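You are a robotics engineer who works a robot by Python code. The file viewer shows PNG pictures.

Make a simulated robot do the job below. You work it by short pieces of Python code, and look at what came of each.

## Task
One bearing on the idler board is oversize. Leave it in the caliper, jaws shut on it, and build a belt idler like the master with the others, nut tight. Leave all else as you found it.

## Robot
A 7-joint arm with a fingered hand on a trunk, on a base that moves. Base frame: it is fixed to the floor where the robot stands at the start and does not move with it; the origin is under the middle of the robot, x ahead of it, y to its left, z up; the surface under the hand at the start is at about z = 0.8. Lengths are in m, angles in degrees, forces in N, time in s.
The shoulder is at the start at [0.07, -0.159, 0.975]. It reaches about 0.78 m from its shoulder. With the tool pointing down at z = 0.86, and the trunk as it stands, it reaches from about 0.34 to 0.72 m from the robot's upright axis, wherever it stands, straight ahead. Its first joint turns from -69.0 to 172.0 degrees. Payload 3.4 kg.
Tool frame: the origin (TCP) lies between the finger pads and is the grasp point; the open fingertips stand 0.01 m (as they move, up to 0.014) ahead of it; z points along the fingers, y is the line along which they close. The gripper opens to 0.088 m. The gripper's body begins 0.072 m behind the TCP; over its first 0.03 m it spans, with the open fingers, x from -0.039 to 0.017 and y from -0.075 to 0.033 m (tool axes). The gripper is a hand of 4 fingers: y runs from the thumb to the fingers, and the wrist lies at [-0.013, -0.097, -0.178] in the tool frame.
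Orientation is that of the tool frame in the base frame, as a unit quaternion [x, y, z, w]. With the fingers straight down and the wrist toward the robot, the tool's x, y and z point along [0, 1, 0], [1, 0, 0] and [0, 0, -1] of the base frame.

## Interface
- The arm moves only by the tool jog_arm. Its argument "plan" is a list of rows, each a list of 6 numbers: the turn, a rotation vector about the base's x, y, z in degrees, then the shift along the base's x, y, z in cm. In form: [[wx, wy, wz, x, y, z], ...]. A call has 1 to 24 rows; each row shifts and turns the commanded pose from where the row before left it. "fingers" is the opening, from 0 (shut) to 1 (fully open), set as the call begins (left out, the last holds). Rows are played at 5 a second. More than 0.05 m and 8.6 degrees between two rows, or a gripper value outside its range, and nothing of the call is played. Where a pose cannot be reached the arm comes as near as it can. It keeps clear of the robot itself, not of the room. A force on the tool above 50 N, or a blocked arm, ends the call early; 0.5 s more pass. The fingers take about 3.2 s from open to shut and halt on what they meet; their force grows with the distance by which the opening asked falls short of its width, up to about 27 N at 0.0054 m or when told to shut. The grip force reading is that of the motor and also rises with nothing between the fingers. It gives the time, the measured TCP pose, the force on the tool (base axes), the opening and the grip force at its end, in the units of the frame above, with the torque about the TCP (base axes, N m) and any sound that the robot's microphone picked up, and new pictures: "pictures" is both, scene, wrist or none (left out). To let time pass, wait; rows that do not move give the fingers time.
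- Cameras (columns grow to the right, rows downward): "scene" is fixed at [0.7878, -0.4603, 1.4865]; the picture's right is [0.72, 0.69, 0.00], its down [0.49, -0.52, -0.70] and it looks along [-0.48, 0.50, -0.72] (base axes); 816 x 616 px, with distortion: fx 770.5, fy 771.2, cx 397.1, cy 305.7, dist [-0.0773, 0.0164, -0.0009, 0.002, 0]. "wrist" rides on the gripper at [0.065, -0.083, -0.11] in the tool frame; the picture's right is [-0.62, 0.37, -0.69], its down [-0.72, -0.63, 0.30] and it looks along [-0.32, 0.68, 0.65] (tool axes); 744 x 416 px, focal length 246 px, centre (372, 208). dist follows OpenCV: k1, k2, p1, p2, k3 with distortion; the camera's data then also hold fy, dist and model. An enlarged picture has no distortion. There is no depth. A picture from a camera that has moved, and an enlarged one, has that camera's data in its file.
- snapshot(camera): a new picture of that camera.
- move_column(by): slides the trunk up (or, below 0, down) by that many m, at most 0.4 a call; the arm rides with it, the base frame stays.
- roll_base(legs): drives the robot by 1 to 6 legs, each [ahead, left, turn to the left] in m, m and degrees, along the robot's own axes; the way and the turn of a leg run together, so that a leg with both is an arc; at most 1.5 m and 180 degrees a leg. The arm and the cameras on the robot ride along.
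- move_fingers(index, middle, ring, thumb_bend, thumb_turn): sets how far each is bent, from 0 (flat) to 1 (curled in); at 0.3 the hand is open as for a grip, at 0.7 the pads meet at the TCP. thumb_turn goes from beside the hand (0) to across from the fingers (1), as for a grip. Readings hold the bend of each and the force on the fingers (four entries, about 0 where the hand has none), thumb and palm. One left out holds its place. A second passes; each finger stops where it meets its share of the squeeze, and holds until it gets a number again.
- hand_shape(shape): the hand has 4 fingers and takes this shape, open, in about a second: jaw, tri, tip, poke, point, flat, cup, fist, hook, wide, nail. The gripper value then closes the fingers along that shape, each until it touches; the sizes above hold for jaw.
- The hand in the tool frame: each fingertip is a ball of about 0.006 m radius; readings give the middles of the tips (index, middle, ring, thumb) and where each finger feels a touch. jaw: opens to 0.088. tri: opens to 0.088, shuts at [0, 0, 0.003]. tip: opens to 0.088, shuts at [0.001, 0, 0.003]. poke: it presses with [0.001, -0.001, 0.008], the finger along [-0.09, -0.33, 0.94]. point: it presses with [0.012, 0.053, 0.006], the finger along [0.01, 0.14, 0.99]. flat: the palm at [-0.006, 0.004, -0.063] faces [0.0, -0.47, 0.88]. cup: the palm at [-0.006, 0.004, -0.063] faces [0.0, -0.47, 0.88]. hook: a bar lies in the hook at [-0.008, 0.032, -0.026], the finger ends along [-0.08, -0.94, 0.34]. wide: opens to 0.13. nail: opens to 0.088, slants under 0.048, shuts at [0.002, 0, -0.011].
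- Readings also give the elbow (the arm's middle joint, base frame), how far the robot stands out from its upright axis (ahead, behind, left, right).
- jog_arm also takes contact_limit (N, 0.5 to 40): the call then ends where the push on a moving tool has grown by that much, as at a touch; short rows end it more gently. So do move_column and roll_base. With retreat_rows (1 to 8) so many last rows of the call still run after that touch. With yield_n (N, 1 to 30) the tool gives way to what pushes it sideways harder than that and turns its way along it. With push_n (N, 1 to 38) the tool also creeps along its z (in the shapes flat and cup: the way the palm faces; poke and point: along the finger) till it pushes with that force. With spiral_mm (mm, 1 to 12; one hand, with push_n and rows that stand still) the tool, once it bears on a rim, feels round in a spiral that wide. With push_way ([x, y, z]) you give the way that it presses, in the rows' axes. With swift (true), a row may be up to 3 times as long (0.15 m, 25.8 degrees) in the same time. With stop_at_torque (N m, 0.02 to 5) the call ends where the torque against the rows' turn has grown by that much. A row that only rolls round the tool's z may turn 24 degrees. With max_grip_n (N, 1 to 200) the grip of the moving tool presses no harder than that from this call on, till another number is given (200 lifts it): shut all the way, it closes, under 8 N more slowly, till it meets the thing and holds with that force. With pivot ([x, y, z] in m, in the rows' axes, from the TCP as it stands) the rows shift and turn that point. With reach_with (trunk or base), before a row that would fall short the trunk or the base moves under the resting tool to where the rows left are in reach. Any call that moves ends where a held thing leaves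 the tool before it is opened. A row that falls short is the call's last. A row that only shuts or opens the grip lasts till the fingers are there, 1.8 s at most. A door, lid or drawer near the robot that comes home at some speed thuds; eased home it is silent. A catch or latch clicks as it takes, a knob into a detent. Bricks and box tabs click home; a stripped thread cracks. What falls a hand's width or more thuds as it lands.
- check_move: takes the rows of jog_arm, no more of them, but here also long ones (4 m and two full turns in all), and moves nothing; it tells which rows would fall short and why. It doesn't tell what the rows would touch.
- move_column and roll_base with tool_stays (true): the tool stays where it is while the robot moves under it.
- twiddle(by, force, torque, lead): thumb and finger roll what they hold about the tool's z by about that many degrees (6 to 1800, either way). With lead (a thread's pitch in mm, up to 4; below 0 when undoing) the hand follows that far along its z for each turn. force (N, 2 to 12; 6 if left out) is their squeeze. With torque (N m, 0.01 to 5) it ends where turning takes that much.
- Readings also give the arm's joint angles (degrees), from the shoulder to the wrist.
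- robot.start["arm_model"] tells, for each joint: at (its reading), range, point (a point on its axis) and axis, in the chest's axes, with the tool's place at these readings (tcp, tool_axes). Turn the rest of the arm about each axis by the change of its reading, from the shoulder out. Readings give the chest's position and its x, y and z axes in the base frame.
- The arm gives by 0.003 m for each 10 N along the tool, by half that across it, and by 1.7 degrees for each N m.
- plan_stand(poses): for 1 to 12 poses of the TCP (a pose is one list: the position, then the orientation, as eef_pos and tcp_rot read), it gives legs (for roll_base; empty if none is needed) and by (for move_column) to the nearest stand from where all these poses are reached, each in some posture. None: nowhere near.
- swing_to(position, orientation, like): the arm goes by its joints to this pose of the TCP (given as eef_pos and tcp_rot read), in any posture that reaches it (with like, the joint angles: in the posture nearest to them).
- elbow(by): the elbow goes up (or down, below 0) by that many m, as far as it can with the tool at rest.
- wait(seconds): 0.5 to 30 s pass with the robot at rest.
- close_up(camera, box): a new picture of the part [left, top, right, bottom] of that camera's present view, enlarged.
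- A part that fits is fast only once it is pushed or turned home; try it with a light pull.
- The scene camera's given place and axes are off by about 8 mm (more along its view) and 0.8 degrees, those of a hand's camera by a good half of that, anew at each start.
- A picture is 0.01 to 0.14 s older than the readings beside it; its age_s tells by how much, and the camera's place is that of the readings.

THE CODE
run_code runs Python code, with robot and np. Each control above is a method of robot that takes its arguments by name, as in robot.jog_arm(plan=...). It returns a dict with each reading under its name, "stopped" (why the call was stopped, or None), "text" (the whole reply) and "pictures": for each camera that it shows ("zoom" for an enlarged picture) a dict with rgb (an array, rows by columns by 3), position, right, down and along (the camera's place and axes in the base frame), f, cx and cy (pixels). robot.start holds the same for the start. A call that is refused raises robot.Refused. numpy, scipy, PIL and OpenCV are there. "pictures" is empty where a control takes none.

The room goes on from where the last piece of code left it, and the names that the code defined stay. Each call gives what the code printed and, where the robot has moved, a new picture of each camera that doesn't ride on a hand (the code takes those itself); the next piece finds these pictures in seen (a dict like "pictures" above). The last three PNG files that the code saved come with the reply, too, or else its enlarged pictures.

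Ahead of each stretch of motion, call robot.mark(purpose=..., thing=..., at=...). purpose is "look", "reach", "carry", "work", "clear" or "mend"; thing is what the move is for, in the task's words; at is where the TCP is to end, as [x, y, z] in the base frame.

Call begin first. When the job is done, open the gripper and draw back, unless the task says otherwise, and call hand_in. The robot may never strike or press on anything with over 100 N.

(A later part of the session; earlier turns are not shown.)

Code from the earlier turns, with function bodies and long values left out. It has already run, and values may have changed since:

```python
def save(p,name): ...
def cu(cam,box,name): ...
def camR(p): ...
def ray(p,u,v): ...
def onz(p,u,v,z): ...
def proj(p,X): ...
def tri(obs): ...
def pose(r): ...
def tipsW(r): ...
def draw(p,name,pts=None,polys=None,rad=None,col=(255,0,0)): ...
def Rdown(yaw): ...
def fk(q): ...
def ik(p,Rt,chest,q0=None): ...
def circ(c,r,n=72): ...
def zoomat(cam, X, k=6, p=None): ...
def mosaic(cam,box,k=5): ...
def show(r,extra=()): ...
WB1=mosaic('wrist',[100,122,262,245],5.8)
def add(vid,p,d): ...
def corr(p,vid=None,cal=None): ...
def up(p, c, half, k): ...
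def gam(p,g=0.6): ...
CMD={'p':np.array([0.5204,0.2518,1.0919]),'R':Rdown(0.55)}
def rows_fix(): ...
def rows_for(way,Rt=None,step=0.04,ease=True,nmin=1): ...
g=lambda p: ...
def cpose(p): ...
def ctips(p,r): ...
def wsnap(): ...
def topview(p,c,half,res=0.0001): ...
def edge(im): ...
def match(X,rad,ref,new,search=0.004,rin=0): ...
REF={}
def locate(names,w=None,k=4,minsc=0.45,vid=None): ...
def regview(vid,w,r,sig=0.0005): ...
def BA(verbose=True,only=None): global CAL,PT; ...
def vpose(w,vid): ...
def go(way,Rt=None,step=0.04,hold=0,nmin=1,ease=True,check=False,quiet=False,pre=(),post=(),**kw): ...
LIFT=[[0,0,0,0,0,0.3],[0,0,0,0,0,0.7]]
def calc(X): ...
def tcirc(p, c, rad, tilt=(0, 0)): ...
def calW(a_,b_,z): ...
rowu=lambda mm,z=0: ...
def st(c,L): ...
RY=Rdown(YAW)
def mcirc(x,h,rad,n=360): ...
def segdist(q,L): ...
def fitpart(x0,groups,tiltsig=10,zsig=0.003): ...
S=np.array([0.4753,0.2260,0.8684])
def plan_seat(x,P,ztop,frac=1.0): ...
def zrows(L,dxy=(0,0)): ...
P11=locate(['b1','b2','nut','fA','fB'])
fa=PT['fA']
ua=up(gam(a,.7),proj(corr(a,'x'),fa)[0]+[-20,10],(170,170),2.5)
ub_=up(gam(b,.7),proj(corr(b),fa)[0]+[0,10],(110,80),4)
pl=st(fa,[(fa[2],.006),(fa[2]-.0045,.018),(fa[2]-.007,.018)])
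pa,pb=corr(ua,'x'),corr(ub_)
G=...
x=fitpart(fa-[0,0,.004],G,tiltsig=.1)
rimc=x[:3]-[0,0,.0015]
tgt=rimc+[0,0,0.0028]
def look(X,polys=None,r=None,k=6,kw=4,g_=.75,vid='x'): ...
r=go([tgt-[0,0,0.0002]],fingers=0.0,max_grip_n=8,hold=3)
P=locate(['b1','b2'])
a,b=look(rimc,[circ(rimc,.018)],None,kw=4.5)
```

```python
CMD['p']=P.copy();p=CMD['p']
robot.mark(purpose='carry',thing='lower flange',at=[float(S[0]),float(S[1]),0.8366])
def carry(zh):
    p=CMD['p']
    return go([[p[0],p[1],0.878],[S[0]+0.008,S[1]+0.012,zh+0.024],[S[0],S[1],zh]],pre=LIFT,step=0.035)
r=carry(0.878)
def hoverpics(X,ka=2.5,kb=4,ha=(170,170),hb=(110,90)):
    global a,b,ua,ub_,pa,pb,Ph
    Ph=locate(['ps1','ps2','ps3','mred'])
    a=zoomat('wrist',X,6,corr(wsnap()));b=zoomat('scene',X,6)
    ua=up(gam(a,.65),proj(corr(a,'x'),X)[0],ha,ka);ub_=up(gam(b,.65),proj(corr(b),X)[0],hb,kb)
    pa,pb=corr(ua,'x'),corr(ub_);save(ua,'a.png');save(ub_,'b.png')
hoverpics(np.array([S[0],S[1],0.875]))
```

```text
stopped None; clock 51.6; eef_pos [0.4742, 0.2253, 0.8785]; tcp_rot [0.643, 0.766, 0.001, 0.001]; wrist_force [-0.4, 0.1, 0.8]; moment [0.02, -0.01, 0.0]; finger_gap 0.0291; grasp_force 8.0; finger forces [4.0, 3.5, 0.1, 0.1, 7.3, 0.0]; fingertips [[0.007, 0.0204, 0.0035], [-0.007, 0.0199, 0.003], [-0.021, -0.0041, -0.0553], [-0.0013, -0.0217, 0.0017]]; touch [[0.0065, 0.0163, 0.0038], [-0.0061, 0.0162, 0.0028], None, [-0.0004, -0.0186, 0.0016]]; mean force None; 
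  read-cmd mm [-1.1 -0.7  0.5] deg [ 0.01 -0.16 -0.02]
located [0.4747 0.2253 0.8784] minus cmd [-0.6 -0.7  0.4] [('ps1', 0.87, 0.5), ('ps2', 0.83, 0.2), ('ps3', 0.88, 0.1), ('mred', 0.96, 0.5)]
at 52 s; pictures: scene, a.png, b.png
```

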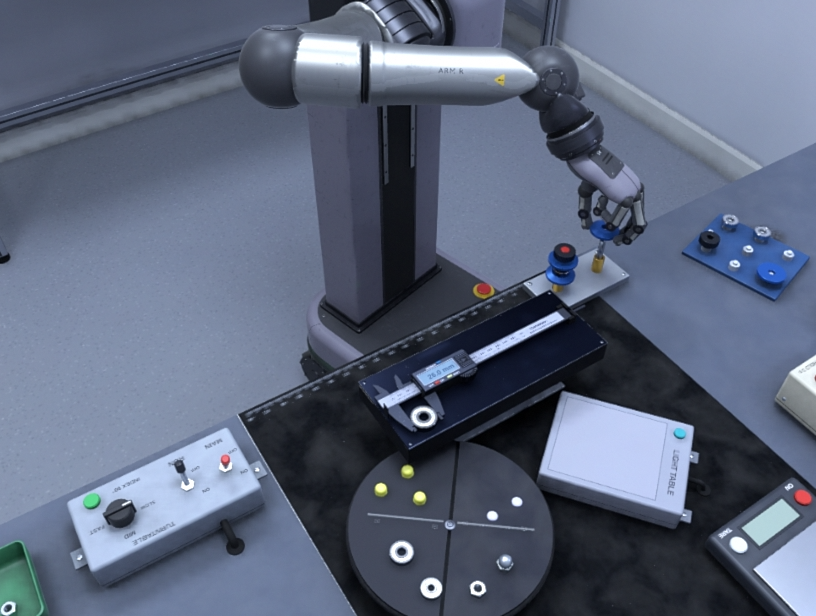

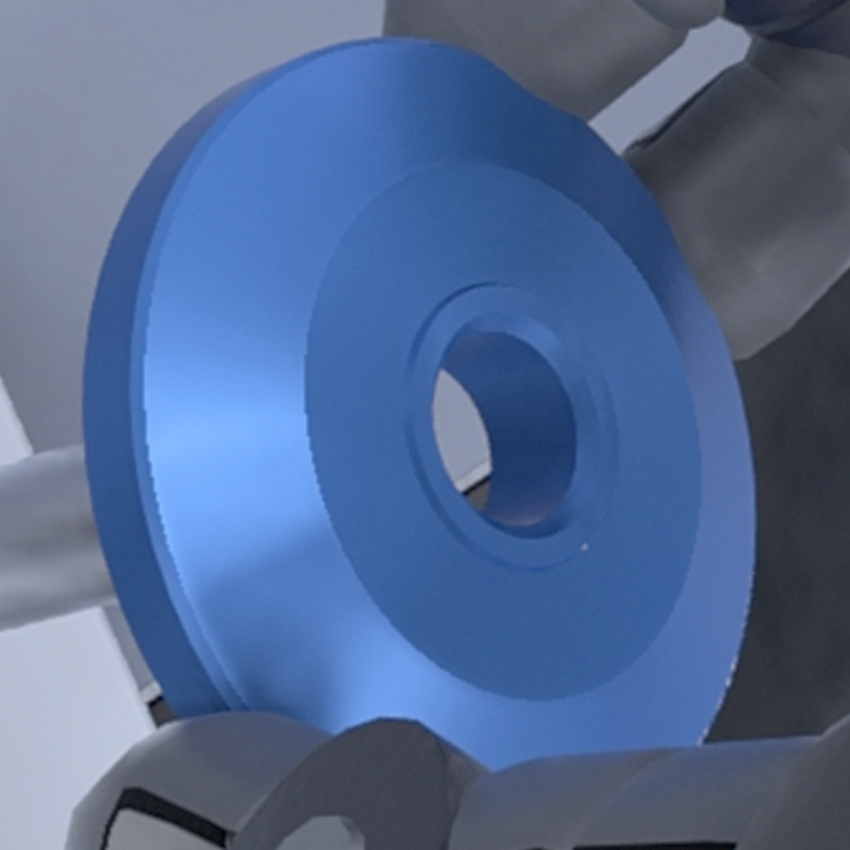

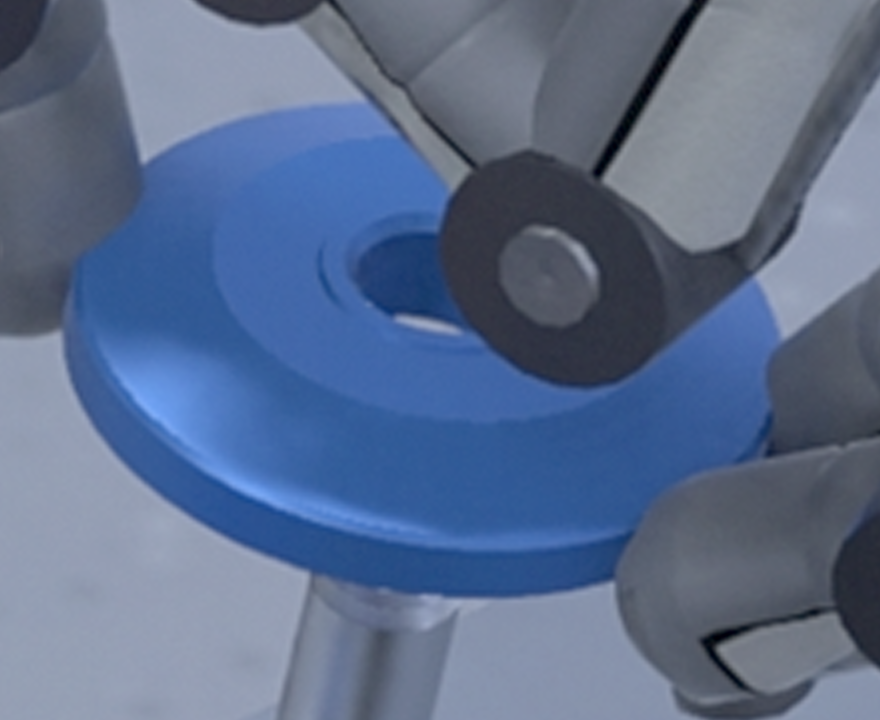

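```python
G=[(pa,0,.018,[(130,400),(165,205),(400,36),(660,205),(735,362),(756,520),(735,665),(185,635)]),(pa,.0028,.018,[(82,410),(115,225),(200,112),(130,635)]),
(pa,-.003,.0115,[(305,380),(460,163),(701,490),(545,701),(370,595),(620,250)]),
(pb,0,.018,[(330,103),(200,135),(770,315),(490,554),(280,513),(110,385)]),(pb,.0028,.018,[(63,325),(135,470),(300,567),(500,599),(600,584)]),
(pb,-.003,.0115,[(212,245),(380,137),(490,421),(290,365)])]
x=fitpart(np.array([S[0],S[1],0.877]),G)
print((x[:3]-S)*1000,(x[:3]-Ph)*1000)
xw=fitpart(x[:3],G[:3])
def overlay(x,L):
    pl=[mcirc(x,h,r_) for h,r_ in L]+[circ(S-[0,0,d],.004) for d in (.008,.016,.024)]
    draw(pa,'a.png',None,pl);draw(pb,'b.png',None,pl)
overlay(x,[(0,.018),(.0028,.018),(-.003,.0115)])
```

```text
part top [0.4745 0.2253 0.8775] tilt [-1.   0.1] rms mm 0.121 sd [0.04 0.04 0.04] [0.2 0.2]
[-0.8445 -0.685   9.0709] [-0.2103 -0.0288 -0.9494]
part top [0.4743 0.2253 0.8776] tilt [-0.7 -0.2] rms mm 0.107 sd [0.39 0.17 0.43] [0.4 0.4]
at 52 s; pictures: a.png, b.png
```

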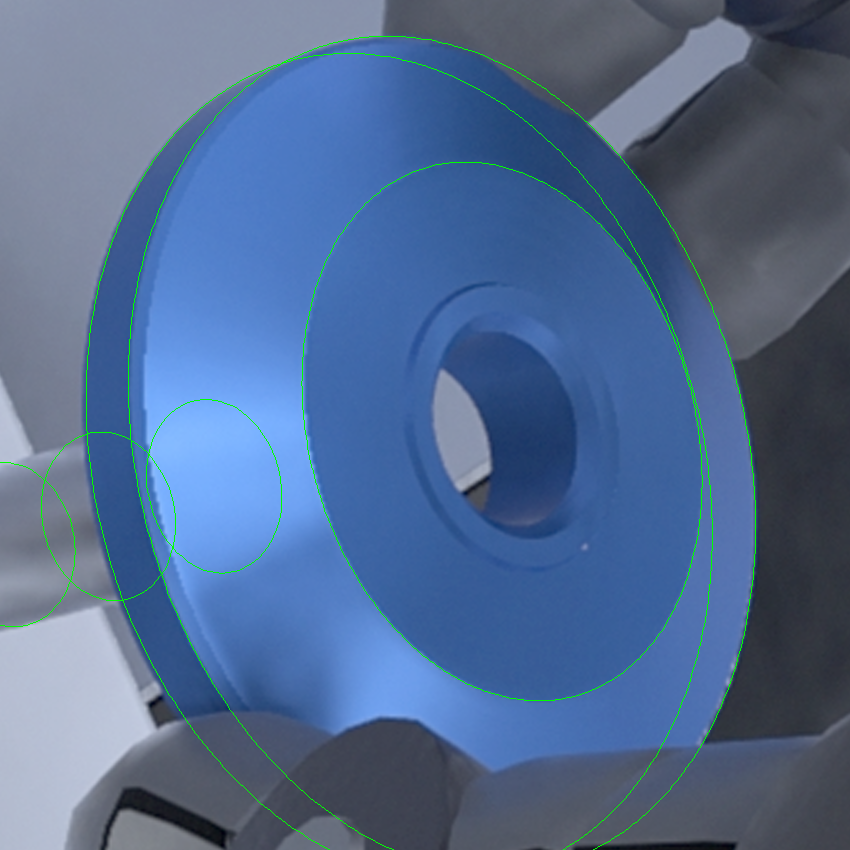

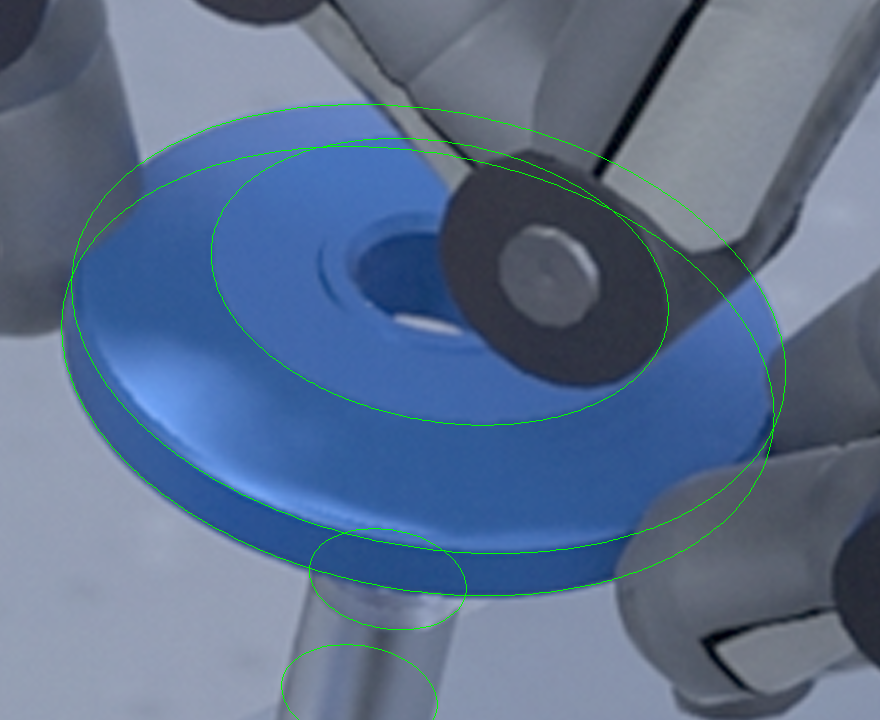

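```python
def seat(x,hbot,zseat,limit=3):
    tg,Rt=plan_seat(x,Ph,x[2]);d=tg-Ph
    gap=(x[2]-hbot-S[2])*1000;tot=(x[2]-hbot-zseat)*1000
    L=[(gap-1)*.55,(gap-1)*.45,1,1,1.3,2];rest=tot-sum(L)-3;n=int(np.ceil(rest/5));L+=[rest/n]*n+[2,1]
    rows=zrows(L,d[:2]);rv=np.degrees((Rt*CMD['R'].inv()).as_rotvec());rows[0][:3]=[float(v) for v in rv]
    r=robot.jog_arm(plan=rows,contact_limit=limit);show(r,['touch']);CMD['R']=Rt
    CMD['p']=np.r_[tg[:2],Ph[2]-tot/1000]
    return r
r=seat(x,.0033,0.8322)
P=locate(['ps1','ps2','ps3','mred'])
a,b=look(P+[0,0,0.0],None,None,kw=3)
```

```text
stopped stopped in row 8: the force on the tool changed by as much as was asked; the commanded pose now lies on the row's line, as far along as the tool got; clock 53.6; eef_pos [0.4756, 0.2264, 0.8697]; tcp_rot [0.643, 0.766, 0.008, -0.005]; wrist_force [-0.2, -0.1, 0.0]; moment [-0.03, -0.02, 0.0]; finger_gap 0.0288; grasp_force 8.3; finger forces [3.7, 3.5, 0.0, 0.1, 7.8, 0.1]; fingertips [[0.007, 0.0204, 0.0035], [-0.007, 0.0199, 0.003], [-0.021, -0.0041, -0.0553], [-0.0013, -0.0217, 0.0017]]; touch [[0.0066, 0.0157, 0.0042], [-0.0059, 0.0158, 0.0028], None, [-0.0012, -0.0181, 0.0021]]; 
located [0.476  0.2267 0.8702] minus cmd [ 0.5  0.7 33.7] [('ps1', 0.89, 0.3), ('ps2', 0.8, 0.2), ('ps3', 0.9, 0.2), ('mred', 0.96, 0.1)]
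at 54 s; pictures: scene, a.png, b.png
```

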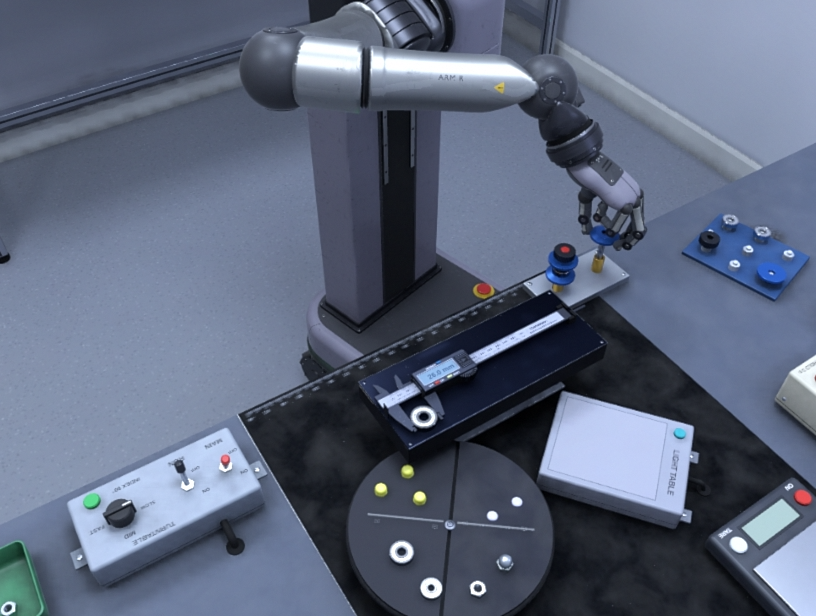

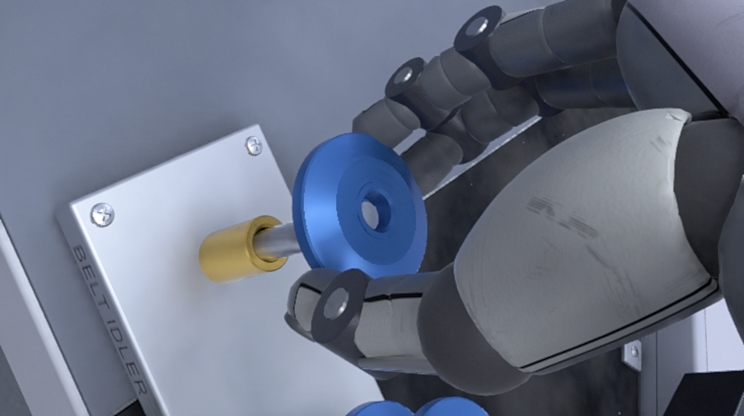

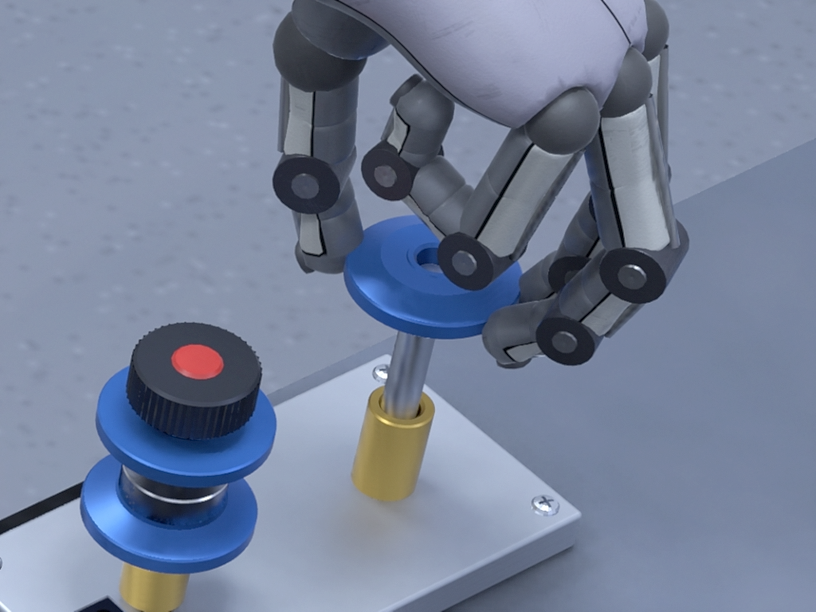

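```python
rel=x[:3]-Ph
hoverpics(np.array([S[0],S[1],0.868]))
x2=np.r_[Ph+rel,0,0]
pl=[mcirc(x2,h,r_) for h,r_ in [(0,.018),(.0028,.018),(-.003,.0115)]]+[circ(S,.0032)]
draw(pa,'a.png',None,pl);draw(pb,'b.png',None,pl)
```

```text
located [0.476  0.2267 0.8702] minus cmd [ 0.5  0.7 33.7] [('ps1', 0.89, 0.3), ('ps2', 0.8, 0.2), ('ps3', 0.9, 0.2), ('mred', 0.96, 0.1)]
at 54 s; pictures: a.png, b.png
```

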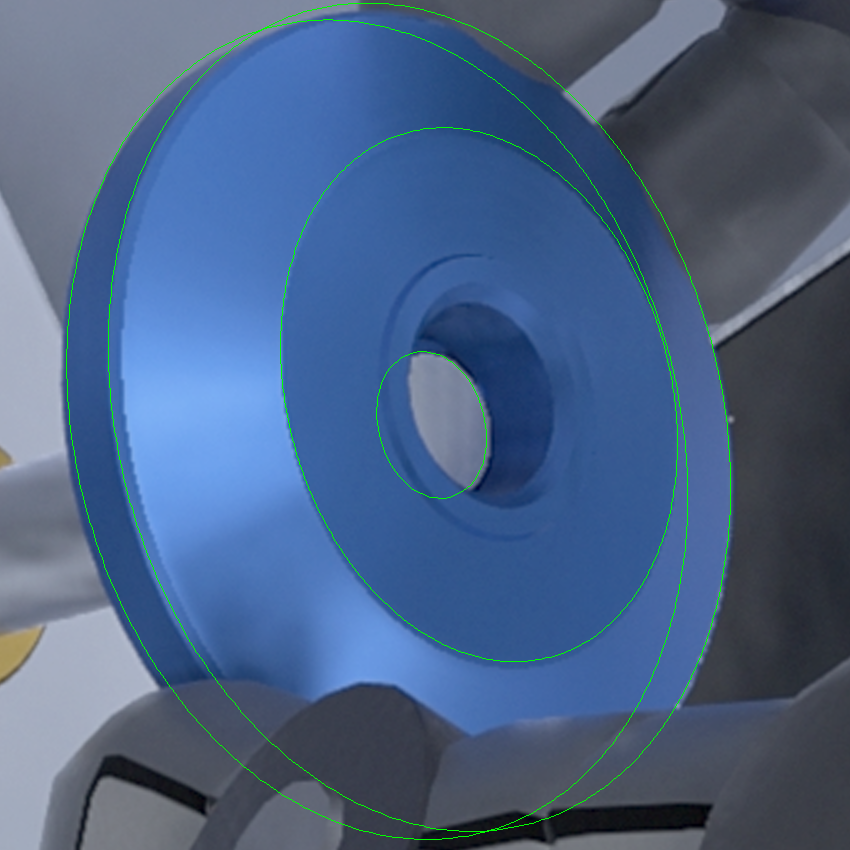

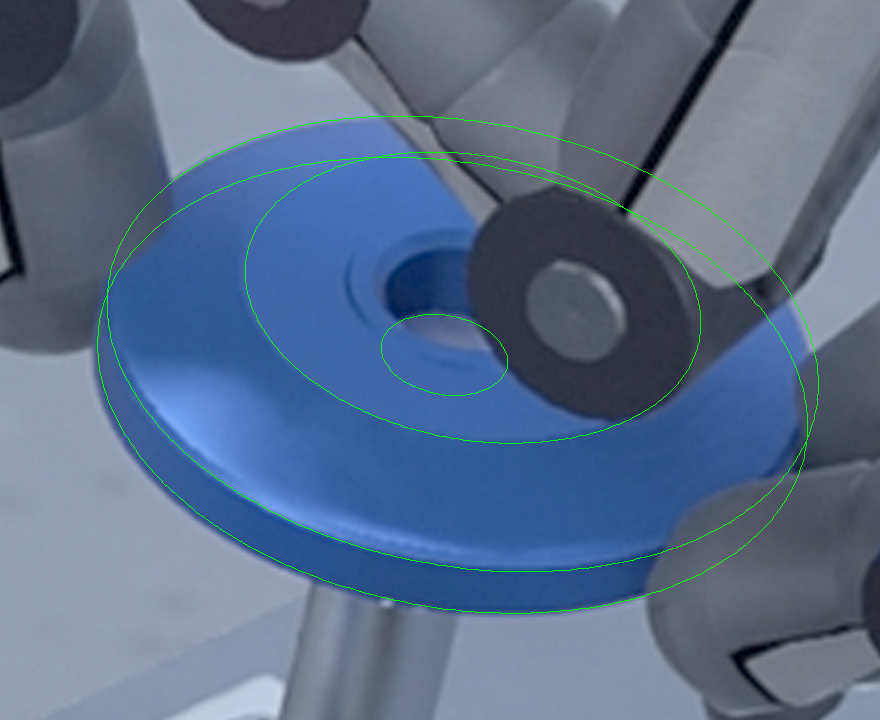

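```python
r=robot.jog_arm(plan=zrows([1.2,2.5,4]+[4.6]*5+[2,1],(-0.0003,-0.0005)),contact_limit=4.5); show(r,['touch'])
P=locate(['ps1','ps2','ps3','mred'])
a,b=look(P+[0,0,0.0],None,None,kw=3)
```

```text
stopped None; clock 55.9; eef_pos [0.4762, 0.2253, 0.837]; tcp_rot [0.642, 0.766, 0.007, -0.004]; wrist_force [-1.1, 0.7, -0.2]; moment [0.01, 0.03, 0.01]; finger_gap 0.0301; grasp_force 8.0; finger forces [4.4, 2.9, 0.0, 0.0, 7.8, 0.0]; fingertips [[0.007, 0.0204, 0.0035], [-0.007, 0.0199, 0.003], [-0.021, -0.0041, -0.0553], [0.0, -0.0218, 0.0018]]; touch [[0.0067, 0.0169, 0.0039], [-0.0054, 0.0157, 0.0028], None, [-0.0001, -0.018, 0.0018]]; 
located [0.4761 0.2258 0.8373] minus cmd [ 0.6 -0.2  0.9] [('ps1', 0.81, 0.7), ('ps2', 0.66, 0.2), ('ps3', 0.7, 0.1), ('mred', 0.89, 0.6)]
at 56 s; pictures: scene, a.png, b.png
```

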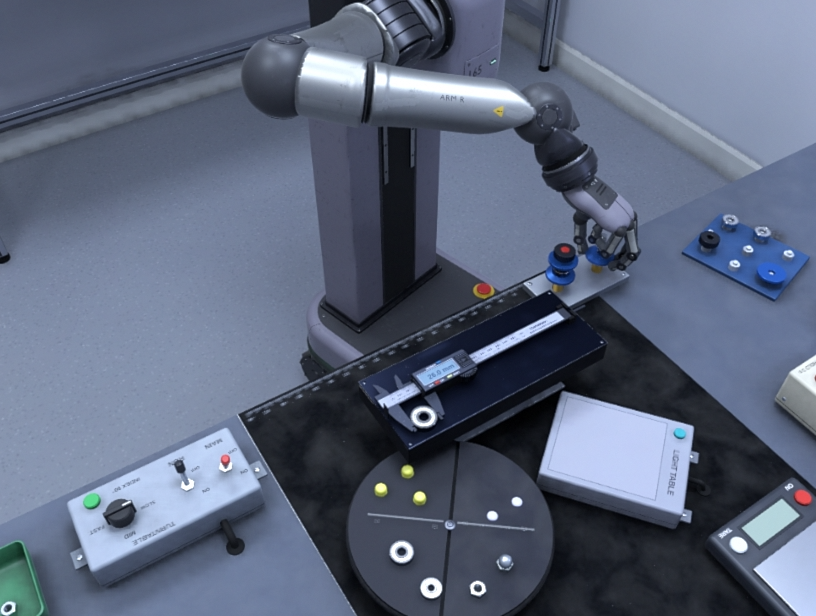

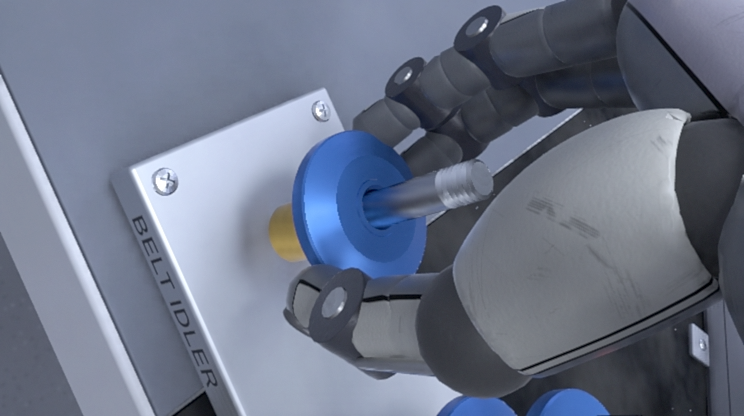

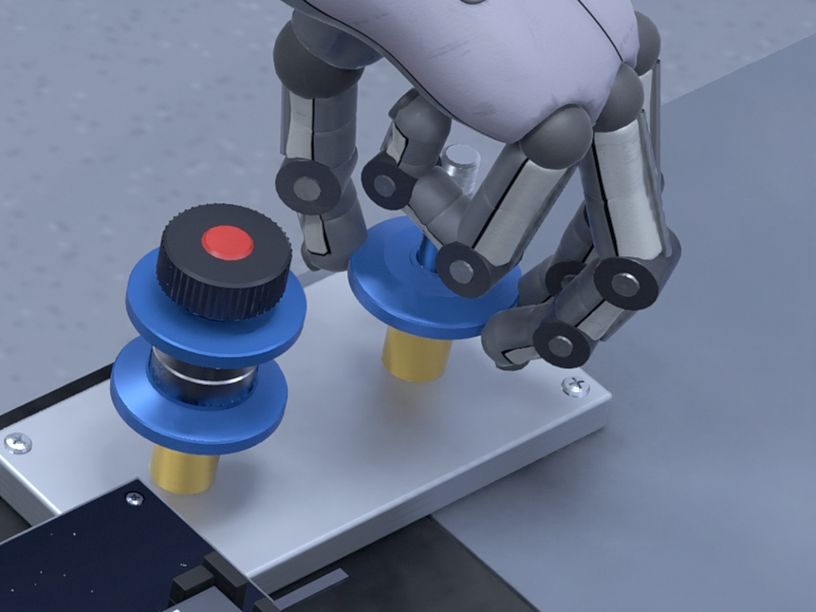

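```python
CMD['p']=P.copy();p=CMD['p']
robot.mark(purpose='clear',thing='lower flange',at=[float(p[0]),float(p[1]),0.89])
r=go([p-[0,0,.0007]],fingers=0.44,quiet=True); print(r['finger_gap'],r['finger forces'],r['clock'])
assert max(r['finger forces'])<0.6
tgt=np.r_[PT['b1'][:2],0.8208]
robot.mark(purpose='reach',thing='first bearing',at=[float(x) for x in tgt])
r=go([[p[0],p[1],0.912],[tgt[0]-0.006,tgt[1]-0.014,0.882],[tgt[0],tgt[1],0.842]],RY,pre=[[0,0,0,0,0,1.0],[0,0,0,0,0,2.2]])
P=locate(['b1','b2','nut','fB'])
zz=zoomat('scene',[0.467,0.195,0.845],6);save(gam(zz,.8),'c.png')
a,b=look(PT['b1']+[0,0,0.008],[circ(PT['b1'],.0107)],r,kw=3)
```

```text
0.038 [0.1, 0.0, 0.1, 0.0, 0.0, 0.2] 57.1
stopped None; clock 59.6; eef_pos [0.5595, 0.4257, 0.84]; tcp_rot [0.643, 0.766, 0.001, -0.003]; wrist_force [0.3, 0.4, -0.1]; moment [0.0, -0.03, -0.02]; finger_gap 0.0383; grasp_force 0.0; finger forces [0.0, 0.0, 0.0, 0.0, 0.0, 0.0]; fingertips [[0.0079, 0.0256, 0.0039], [-0.0072, 0.0251, 0.0035], [-0.0203, -0.0064, -0.048], [0.0004, -0.0258, 0.002]]; touch None; mean force None; 
  read-cmd mm [ 0.  -0.3 -2. ] deg [ 0.31  0.19 -0.02]
skip b2 0.2
skip fB 0.07
located [0.5589 0.4266 0.8411] minus cmd [-0.6  0.6 -0.9] [('b1', 0.63, 0.4), ('nut', 0.69, 0.4)]
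tips [[0.5828 0.4388 0.8372]
 [0.5848 0.4238 0.8376]
 [0.5334 0.4226 0.8392]]
at 60 s; pictures: scene, c.png, a.png, b.png
```

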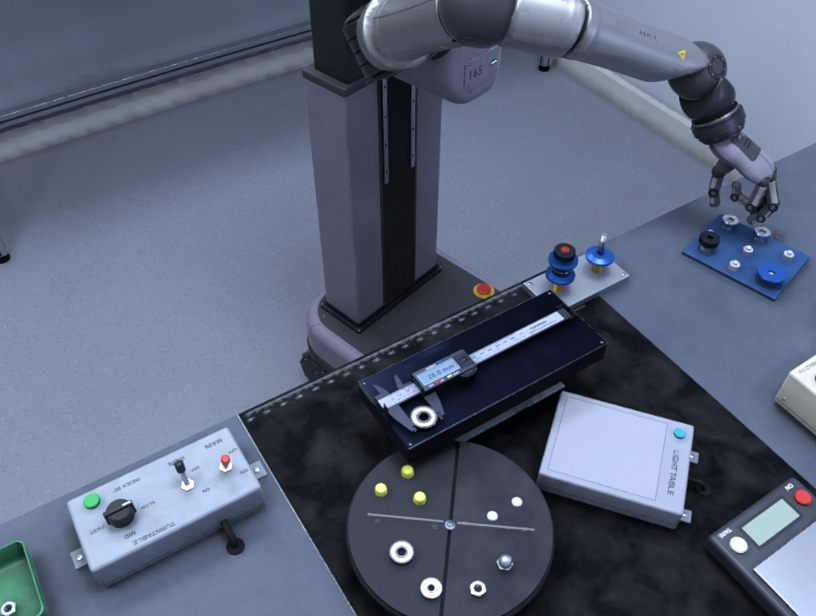

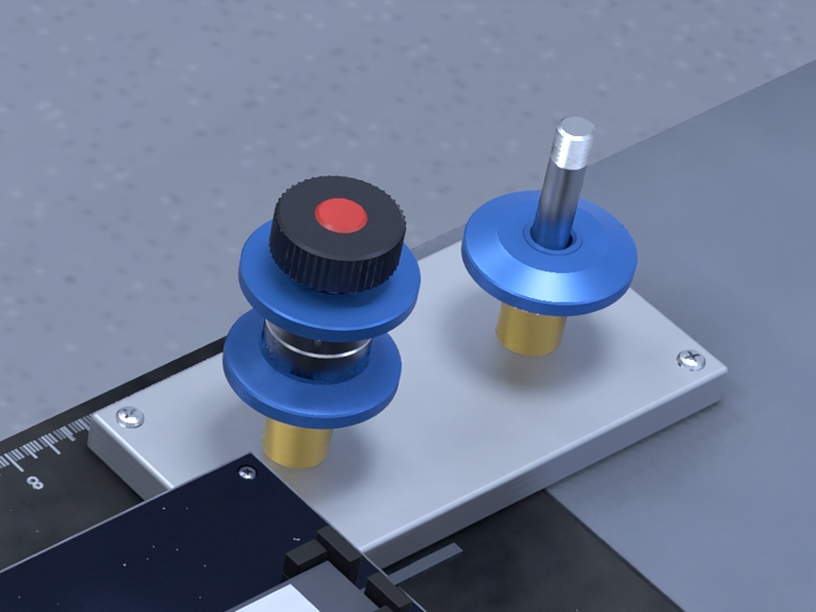

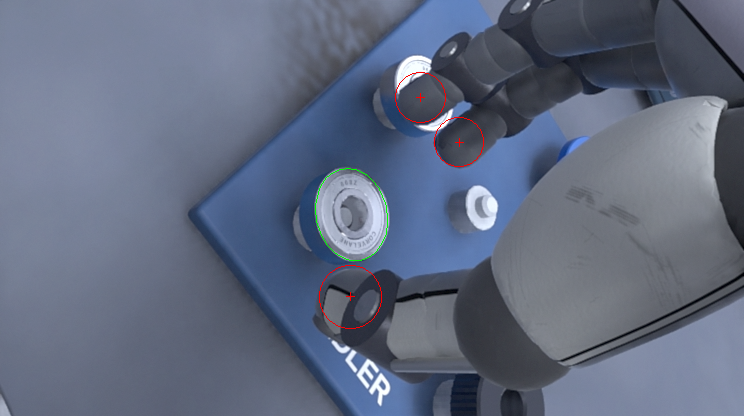

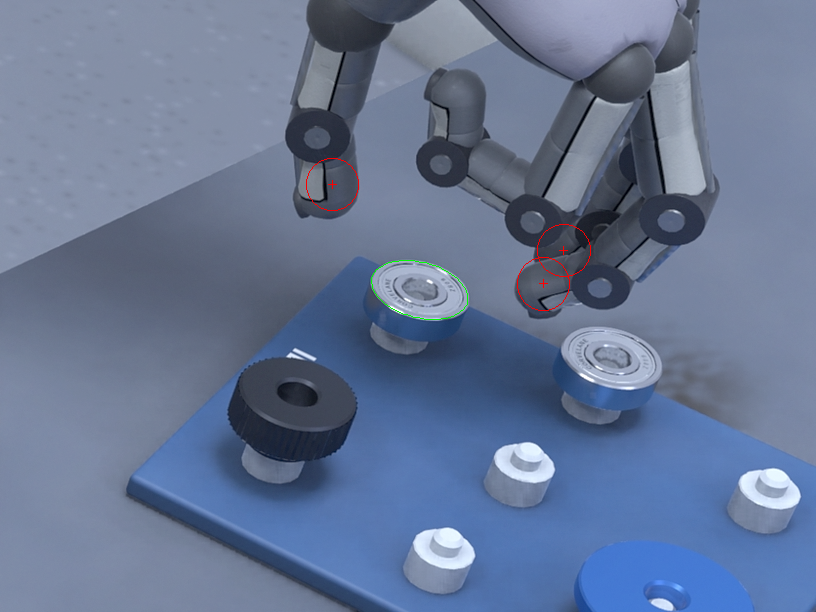

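```python
CMD['p']=P.copy();p=CMD['p']
tgt=np.r_[PT['b2'][:2],0.8206]
robot.mark(purpose='reach',thing='first bearing',at=[float(x) for x in tgt])
d=(tgt-p)*100
fr=[.2,.42,.3,.08,0,0,0];fz=[.03,.07,.1,.15,.27,.26,.12]
r=robot.jog_arm(plan=[[0,0,0,float(d[0]*u),float(d[1]*u),float(d[2]*v)] for u,v in zip(fr,fz)],fingers=0.32);show(r);CMD['p']=tgt.copy()
REF['post']=(WB1,1,.003,0)
P=locate(['b1','b2','nut','fB'])
a,b=look(PT['b2'],[circ(PT['b2'],.0107)],r,kw=3)
```

```text
stopped None; clock 61.5; eef_pos [0.6033, 0.4302, 0.8203]; tcp_rot [0.643, 0.766, 0.0, -0.002]; wrist_force [0.0, 0.5, 0.1]; moment [0.04, 0.05, 0.02]; finger_gap 0.0279; grasp_force 0.0; finger forces [0.1, 0.1, 0.0, 0.1, 0.0, 0.0]; fingertips [[0.0082, 0.0196, 0.0044], [-0.0067, 0.0201, 0.0027], [-0.0203, -0.0064, -0.048], [0.0004, -0.0208, 0.0023]]; 
skip fB -0.04
located [0.6035 0.4319 0.8199] minus cmd [ 0.7 -1.2 -0.7] [('b1', 0.61, 0.2), ('b2', 0.7, 0.2), ('nut', 0.54, 0.2)]
tips [[0.6213 0.4433 0.8154]
 [0.6244 0.4287 0.8171]
 [0.5829 0.4287 0.8176]]
at 62 s; pictures: scene, a.png, b.png
```

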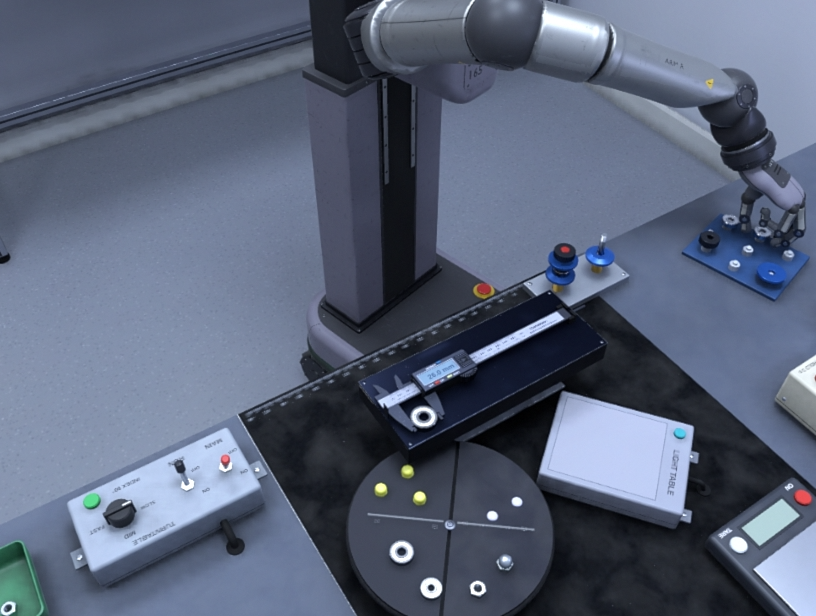

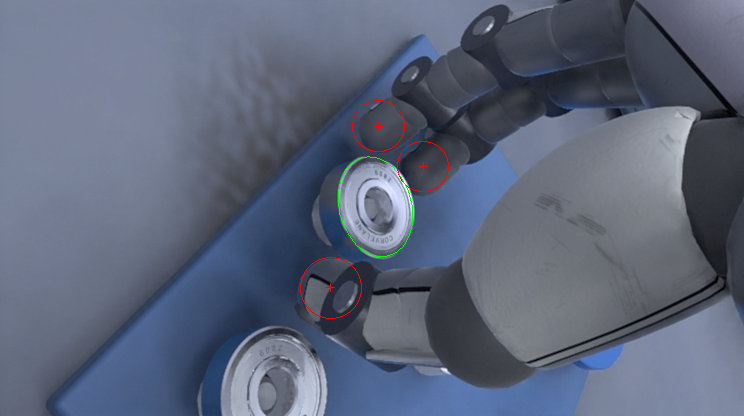

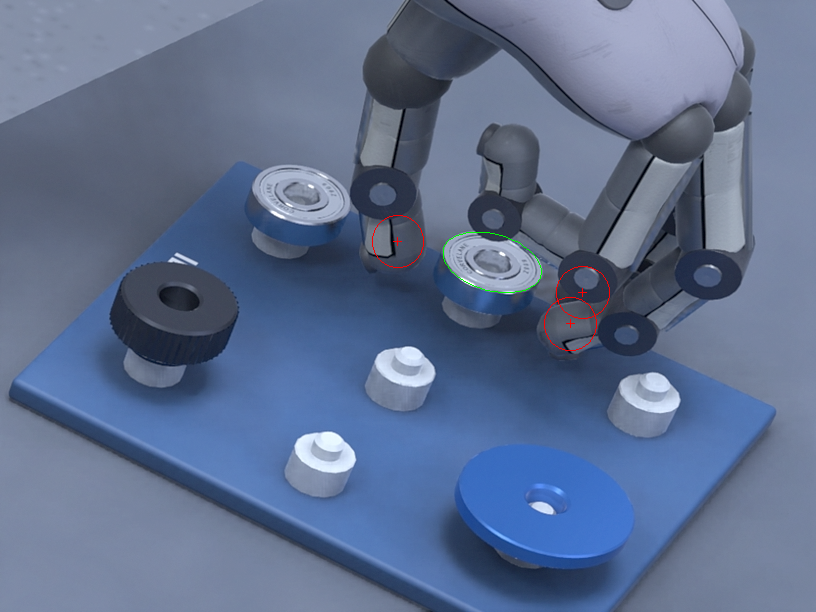

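```python
CMD['p']=P.copy()
r=go([tgt],fingers=0.0,max_grip_n=8,hold=3)
ff=r['finger forces'];assert min(ff[0],ff[1],ff[4])>1.5 and 0.012<r['finger_gap']<0.021
robot.mark(purpose='carry',thing='first bearing',at=[float(S[0]),float(S[1]),0.847])
r=carry(0.880)
hoverpics(np.array([S[0],S[1],0.876]),ka=3.2,kb=5,ha=(135,125),hb=(80,70))
```

```text
stopped None; clock 62.9; eef_pos [0.6023, 0.4328, 0.8214]; tcp_rot [0.643, 0.766, 0.0, -0.002]; wrist_force [-0.2, 0.4, 0.2]; moment [0.0, 0.01, 0.04]; finger_gap 0.0139; grasp_force 5.5; finger forces [3.4, 2.4, 0.0, 0.0, 5.4, 0.0]; fingertips [[0.0084, 0.0112, 0.0044], [-0.0066, 0.0124, 0.003], [-0.0213, -0.0066, -0.0502], [0.0005, -0.0164, 0.0027]]; touch [[0.0062, 0.0091, 0.0038], [-0.0051, 0.0089, 0.0029], None, [0.0007, -0.0119, 0.0035]]; mean force [0.4, 0.11, -0.13]; 
  read-cmd mm [-0.4 -0.3  0.8] deg [ 0.15  0.18 -0.02]
stopped None; clock 65.9; eef_pos [0.4733, 0.2269, 0.8821]; tcp_rot [0.643, 0.766, 0.001, -0.002]; wrist_force [-0.4, 0.1, -0.2]; moment [-0.02, 0.02, 0.0]; finger_gap 0.0145; grasp_force 5.5; finger forces [4.1, 2.5, 0.0, 0.0, 5.8, 0.1]; fingertips [[0.0065, 0.0123, 0.0036], [-0.0066, 0.0124, 0.003], [-0.0222, -0.004, -0.055], [-0.0015, -0.0171, 0.0028]]; touch [[0.006, 0.0083, 0.0046], [-0.0051, 0.0068, 0.0023], None, [-0.0001, -0.0128, 0.0024]]; mean force None; 
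  read-cmd mm [-2.   0.9  2.1] deg [ 0.24  0.1  -0.02]
located [0.4733 0.2273 0.8821] minus cmd [-2.   1.3  2.1] [('ps1', 0.91, 0.1), ('ps2', 0.87, 0.1), ('ps3', 0.84, 0.4), ('mred', 0.95, 0.2)]
at 66 s; pictures: scene, a.png, b.png
```

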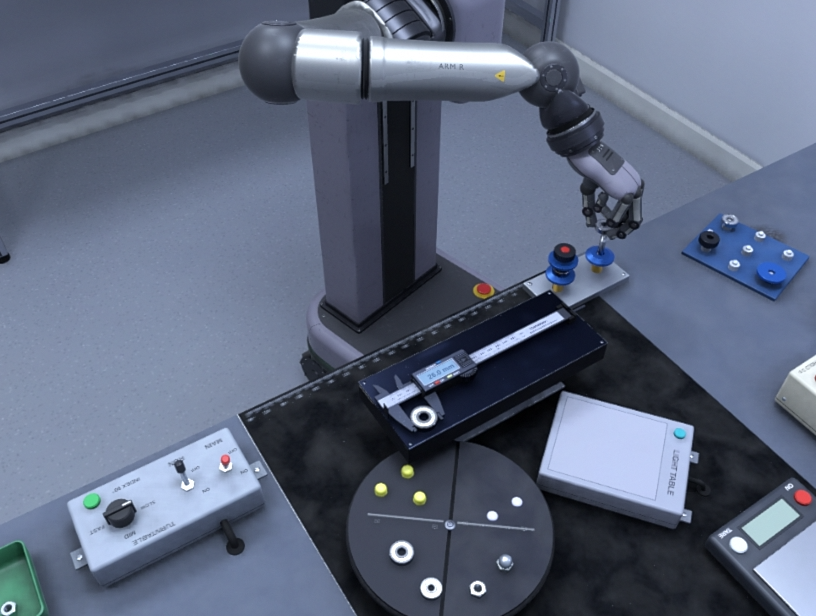

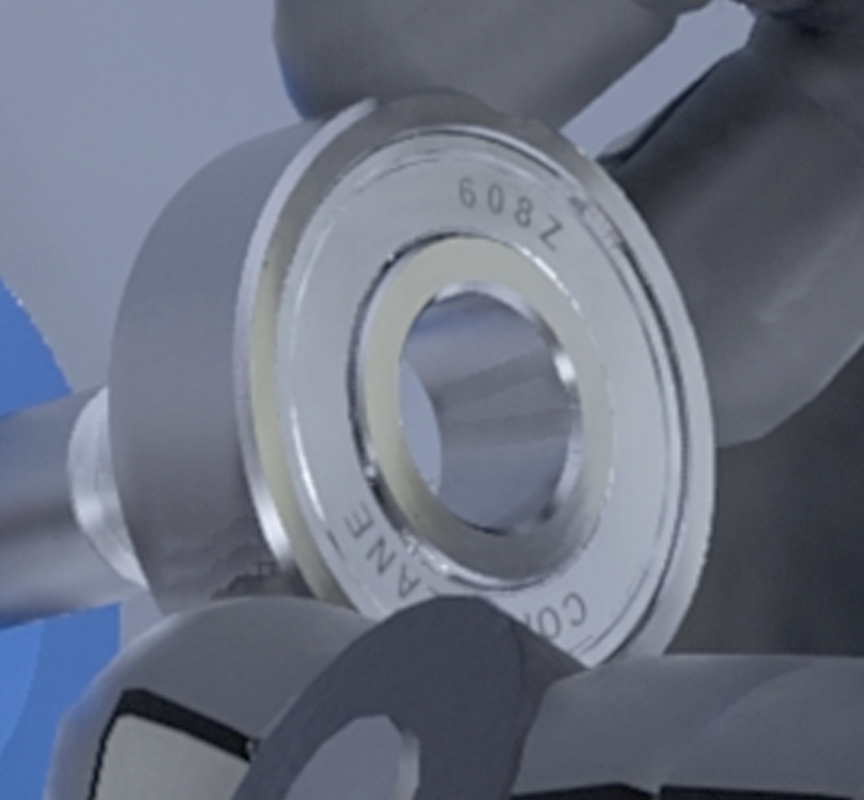

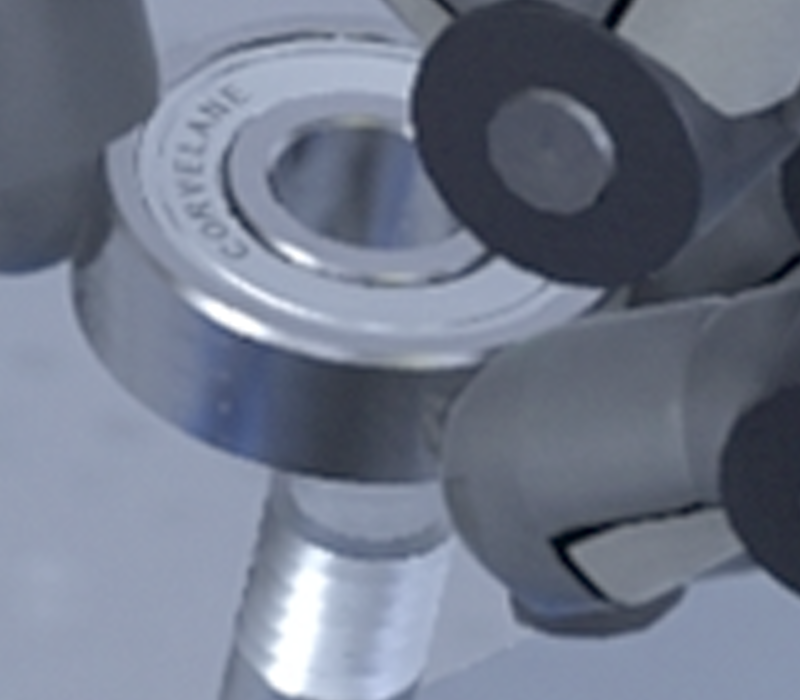

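```python
G=[(pa,.0004,.011,[(234,350),(265,205),(345,108),(610,175),(680,305),(716,470),(690,605),(265,535)]),(pa,.0066,.011,[(108,400),(135,265),(215,160),(140,570)]),
(pa,0,.0044,[(398,390),(463,281),(583,430),(512,531)]),
(pb,.0004,.011,[(106,170),(180,295),(290,353),(400,367)]),(pb,.0066,.011,[(71,295),(130,398),(270,468),(390,483)]),(pb,0,.0044,[(268,172),(355,114),(385,250)])]
x=fitpart(np.array([S[0]-.002,S[1],0.882]),G)
print((x[:3]-S)*1000,(x[:3]-Ph)*1000)
overlay(x,[(.0004,.011),(.0066,.011),(0,.0044)])
```

```text
part top [0.472  0.2271 0.8823] tilt [0.6 0.9] rms mm 0.121 sd [0.05 0.04 0.05] [0.4 0.4]
[-3.3224  1.0571 13.8831] [-1.276  -0.2214  0.1839]
at 66 s; pictures: a.png, b.png
```

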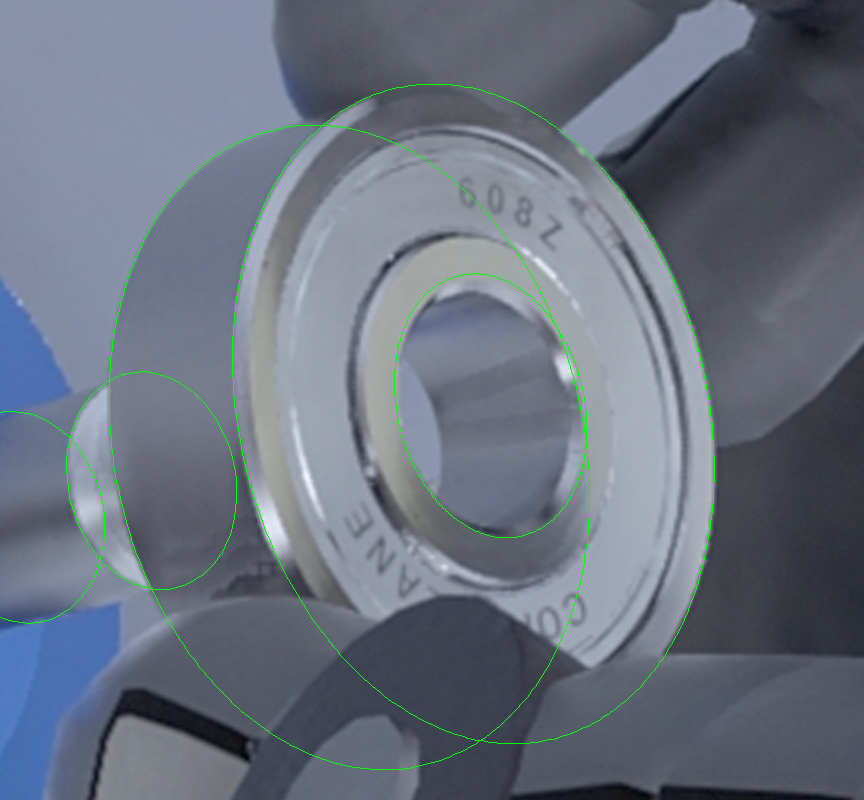

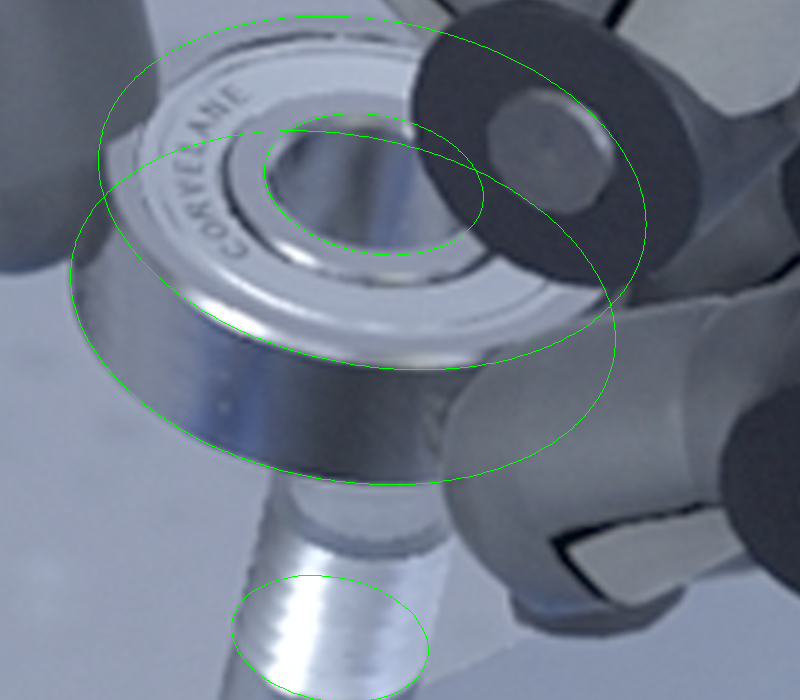

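```python
def thread_on(x,hbot,zseat,gain=0.88,limit=4.5,tiltfix=False):
    global Ph
    rel=x[:3]-Ph
    tg,Rt=plan_seat(x,Ph,S[2]+hbot+0.0012,1.0 if tiltfix else 0.0)
    d=(tg-Ph)*[gain,gain,1];rv=np.degrees((Rt*CMD['R'].inv()).as_rotvec())
    rows=[list(map(float,np.r_[rv*.7,d[:2]*80,d[2]*55])),list(map(float,np.r_[rv*.3,d[:2]*20,d[2]*45]))]
    r=robot.jog_arm(plan=rows);CMD['R']=Rt;CMD['p']=tg.copy();show(r)
    P=locate(['ps1','ps2','ps3','mred']);e=tg-P
    assert np.abs(e[:2]).max()<0.0015
    tot=(P[2]+rel[2]-hbot-zseat)*1000
    L=[.6,.9,1,1.2,1.6];rest=tot-sum(L)-1.2;n=max(1,int(np.ceil(rest/4)));L+=[rest/n]*n+[1.2]
    r=robot.jog_arm(plan=zrows(L,e[:2]*0.8),contact_limit=limit);show(r,['touch'])
    CMD['p']=np.r_[tg[:2],P[2]-tot/1000]
    return r
r=thread_on(x,.007,0.8397)
P=locate(['ps1','ps2','ps3','mred'])
a,b=look(P+[0,0,0.0],None,None,kw=4)
```

```text
stopped None; clock 66.6; eef_pos [0.4769, 0.2261, 0.8773]; tcp_rot [0.643, 0.766, 0.0, -0.002]; wrist_force [-0.7, -0.2, 0.6]; moment [-0.02, 0.0, 0.01]; finger_gap 0.0145; grasp_force 6.2; finger forces [4.1, 2.4, 0.0, 0.1, 5.8, 0.0]; fingertips [[0.0065, 0.0123, 0.0036], [-0.0066, 0.0124, 0.003], [-0.0222, -0.004, -0.055], [-0.0015, -0.0171, 0.0028]]; 
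located [0.477  0.226  0.8761] minus cmd [ 0.5 -0.2 -0.3] [('ps1', 0.89, 0.1), ('ps2', 0.87, 0.3), ('ps3', 0.87, 0.1), ('mred', 0.97, 0.2)]
stopped None; clock 69.6; eef_pos [0.477, 0.2253, 0.8476]; tcp_rot [0.643, 0.766, 0.001, -0.002]; wrist_force [-2.7, 1.0, 3.1]; moment [0.06, 0.0, -0.03]; finger_gap 0.0137; grasp_force 7.5; finger forces [3.8, 4.1, 0.1, 0.0, 8.1, 0.0]; fingertips [[0.0082, 0.0127, 0.0038], [-0.008, 0.0108, 0.0033], [-0.0222, -0.004, -0.055], [-0.0009, -0.0171, 0.0025]]; touch [[0.0061, 0.0084, 0.0039], [-0.0053, 0.0075, 0.0059], None, [0.0001, -0.0131, 0.0033]]; 
located [0.477  0.2259 0.8477] minus cmd [ 0.4 -0.3  1.2] [('ps1', 0.83, 0.5), ('ps2', 0.72, 0.5), ('ps3', 0.79, 0.2), ('mred', 0.92, 0.7)]
at 70 s; pictures: scene, a.png, b.png
```

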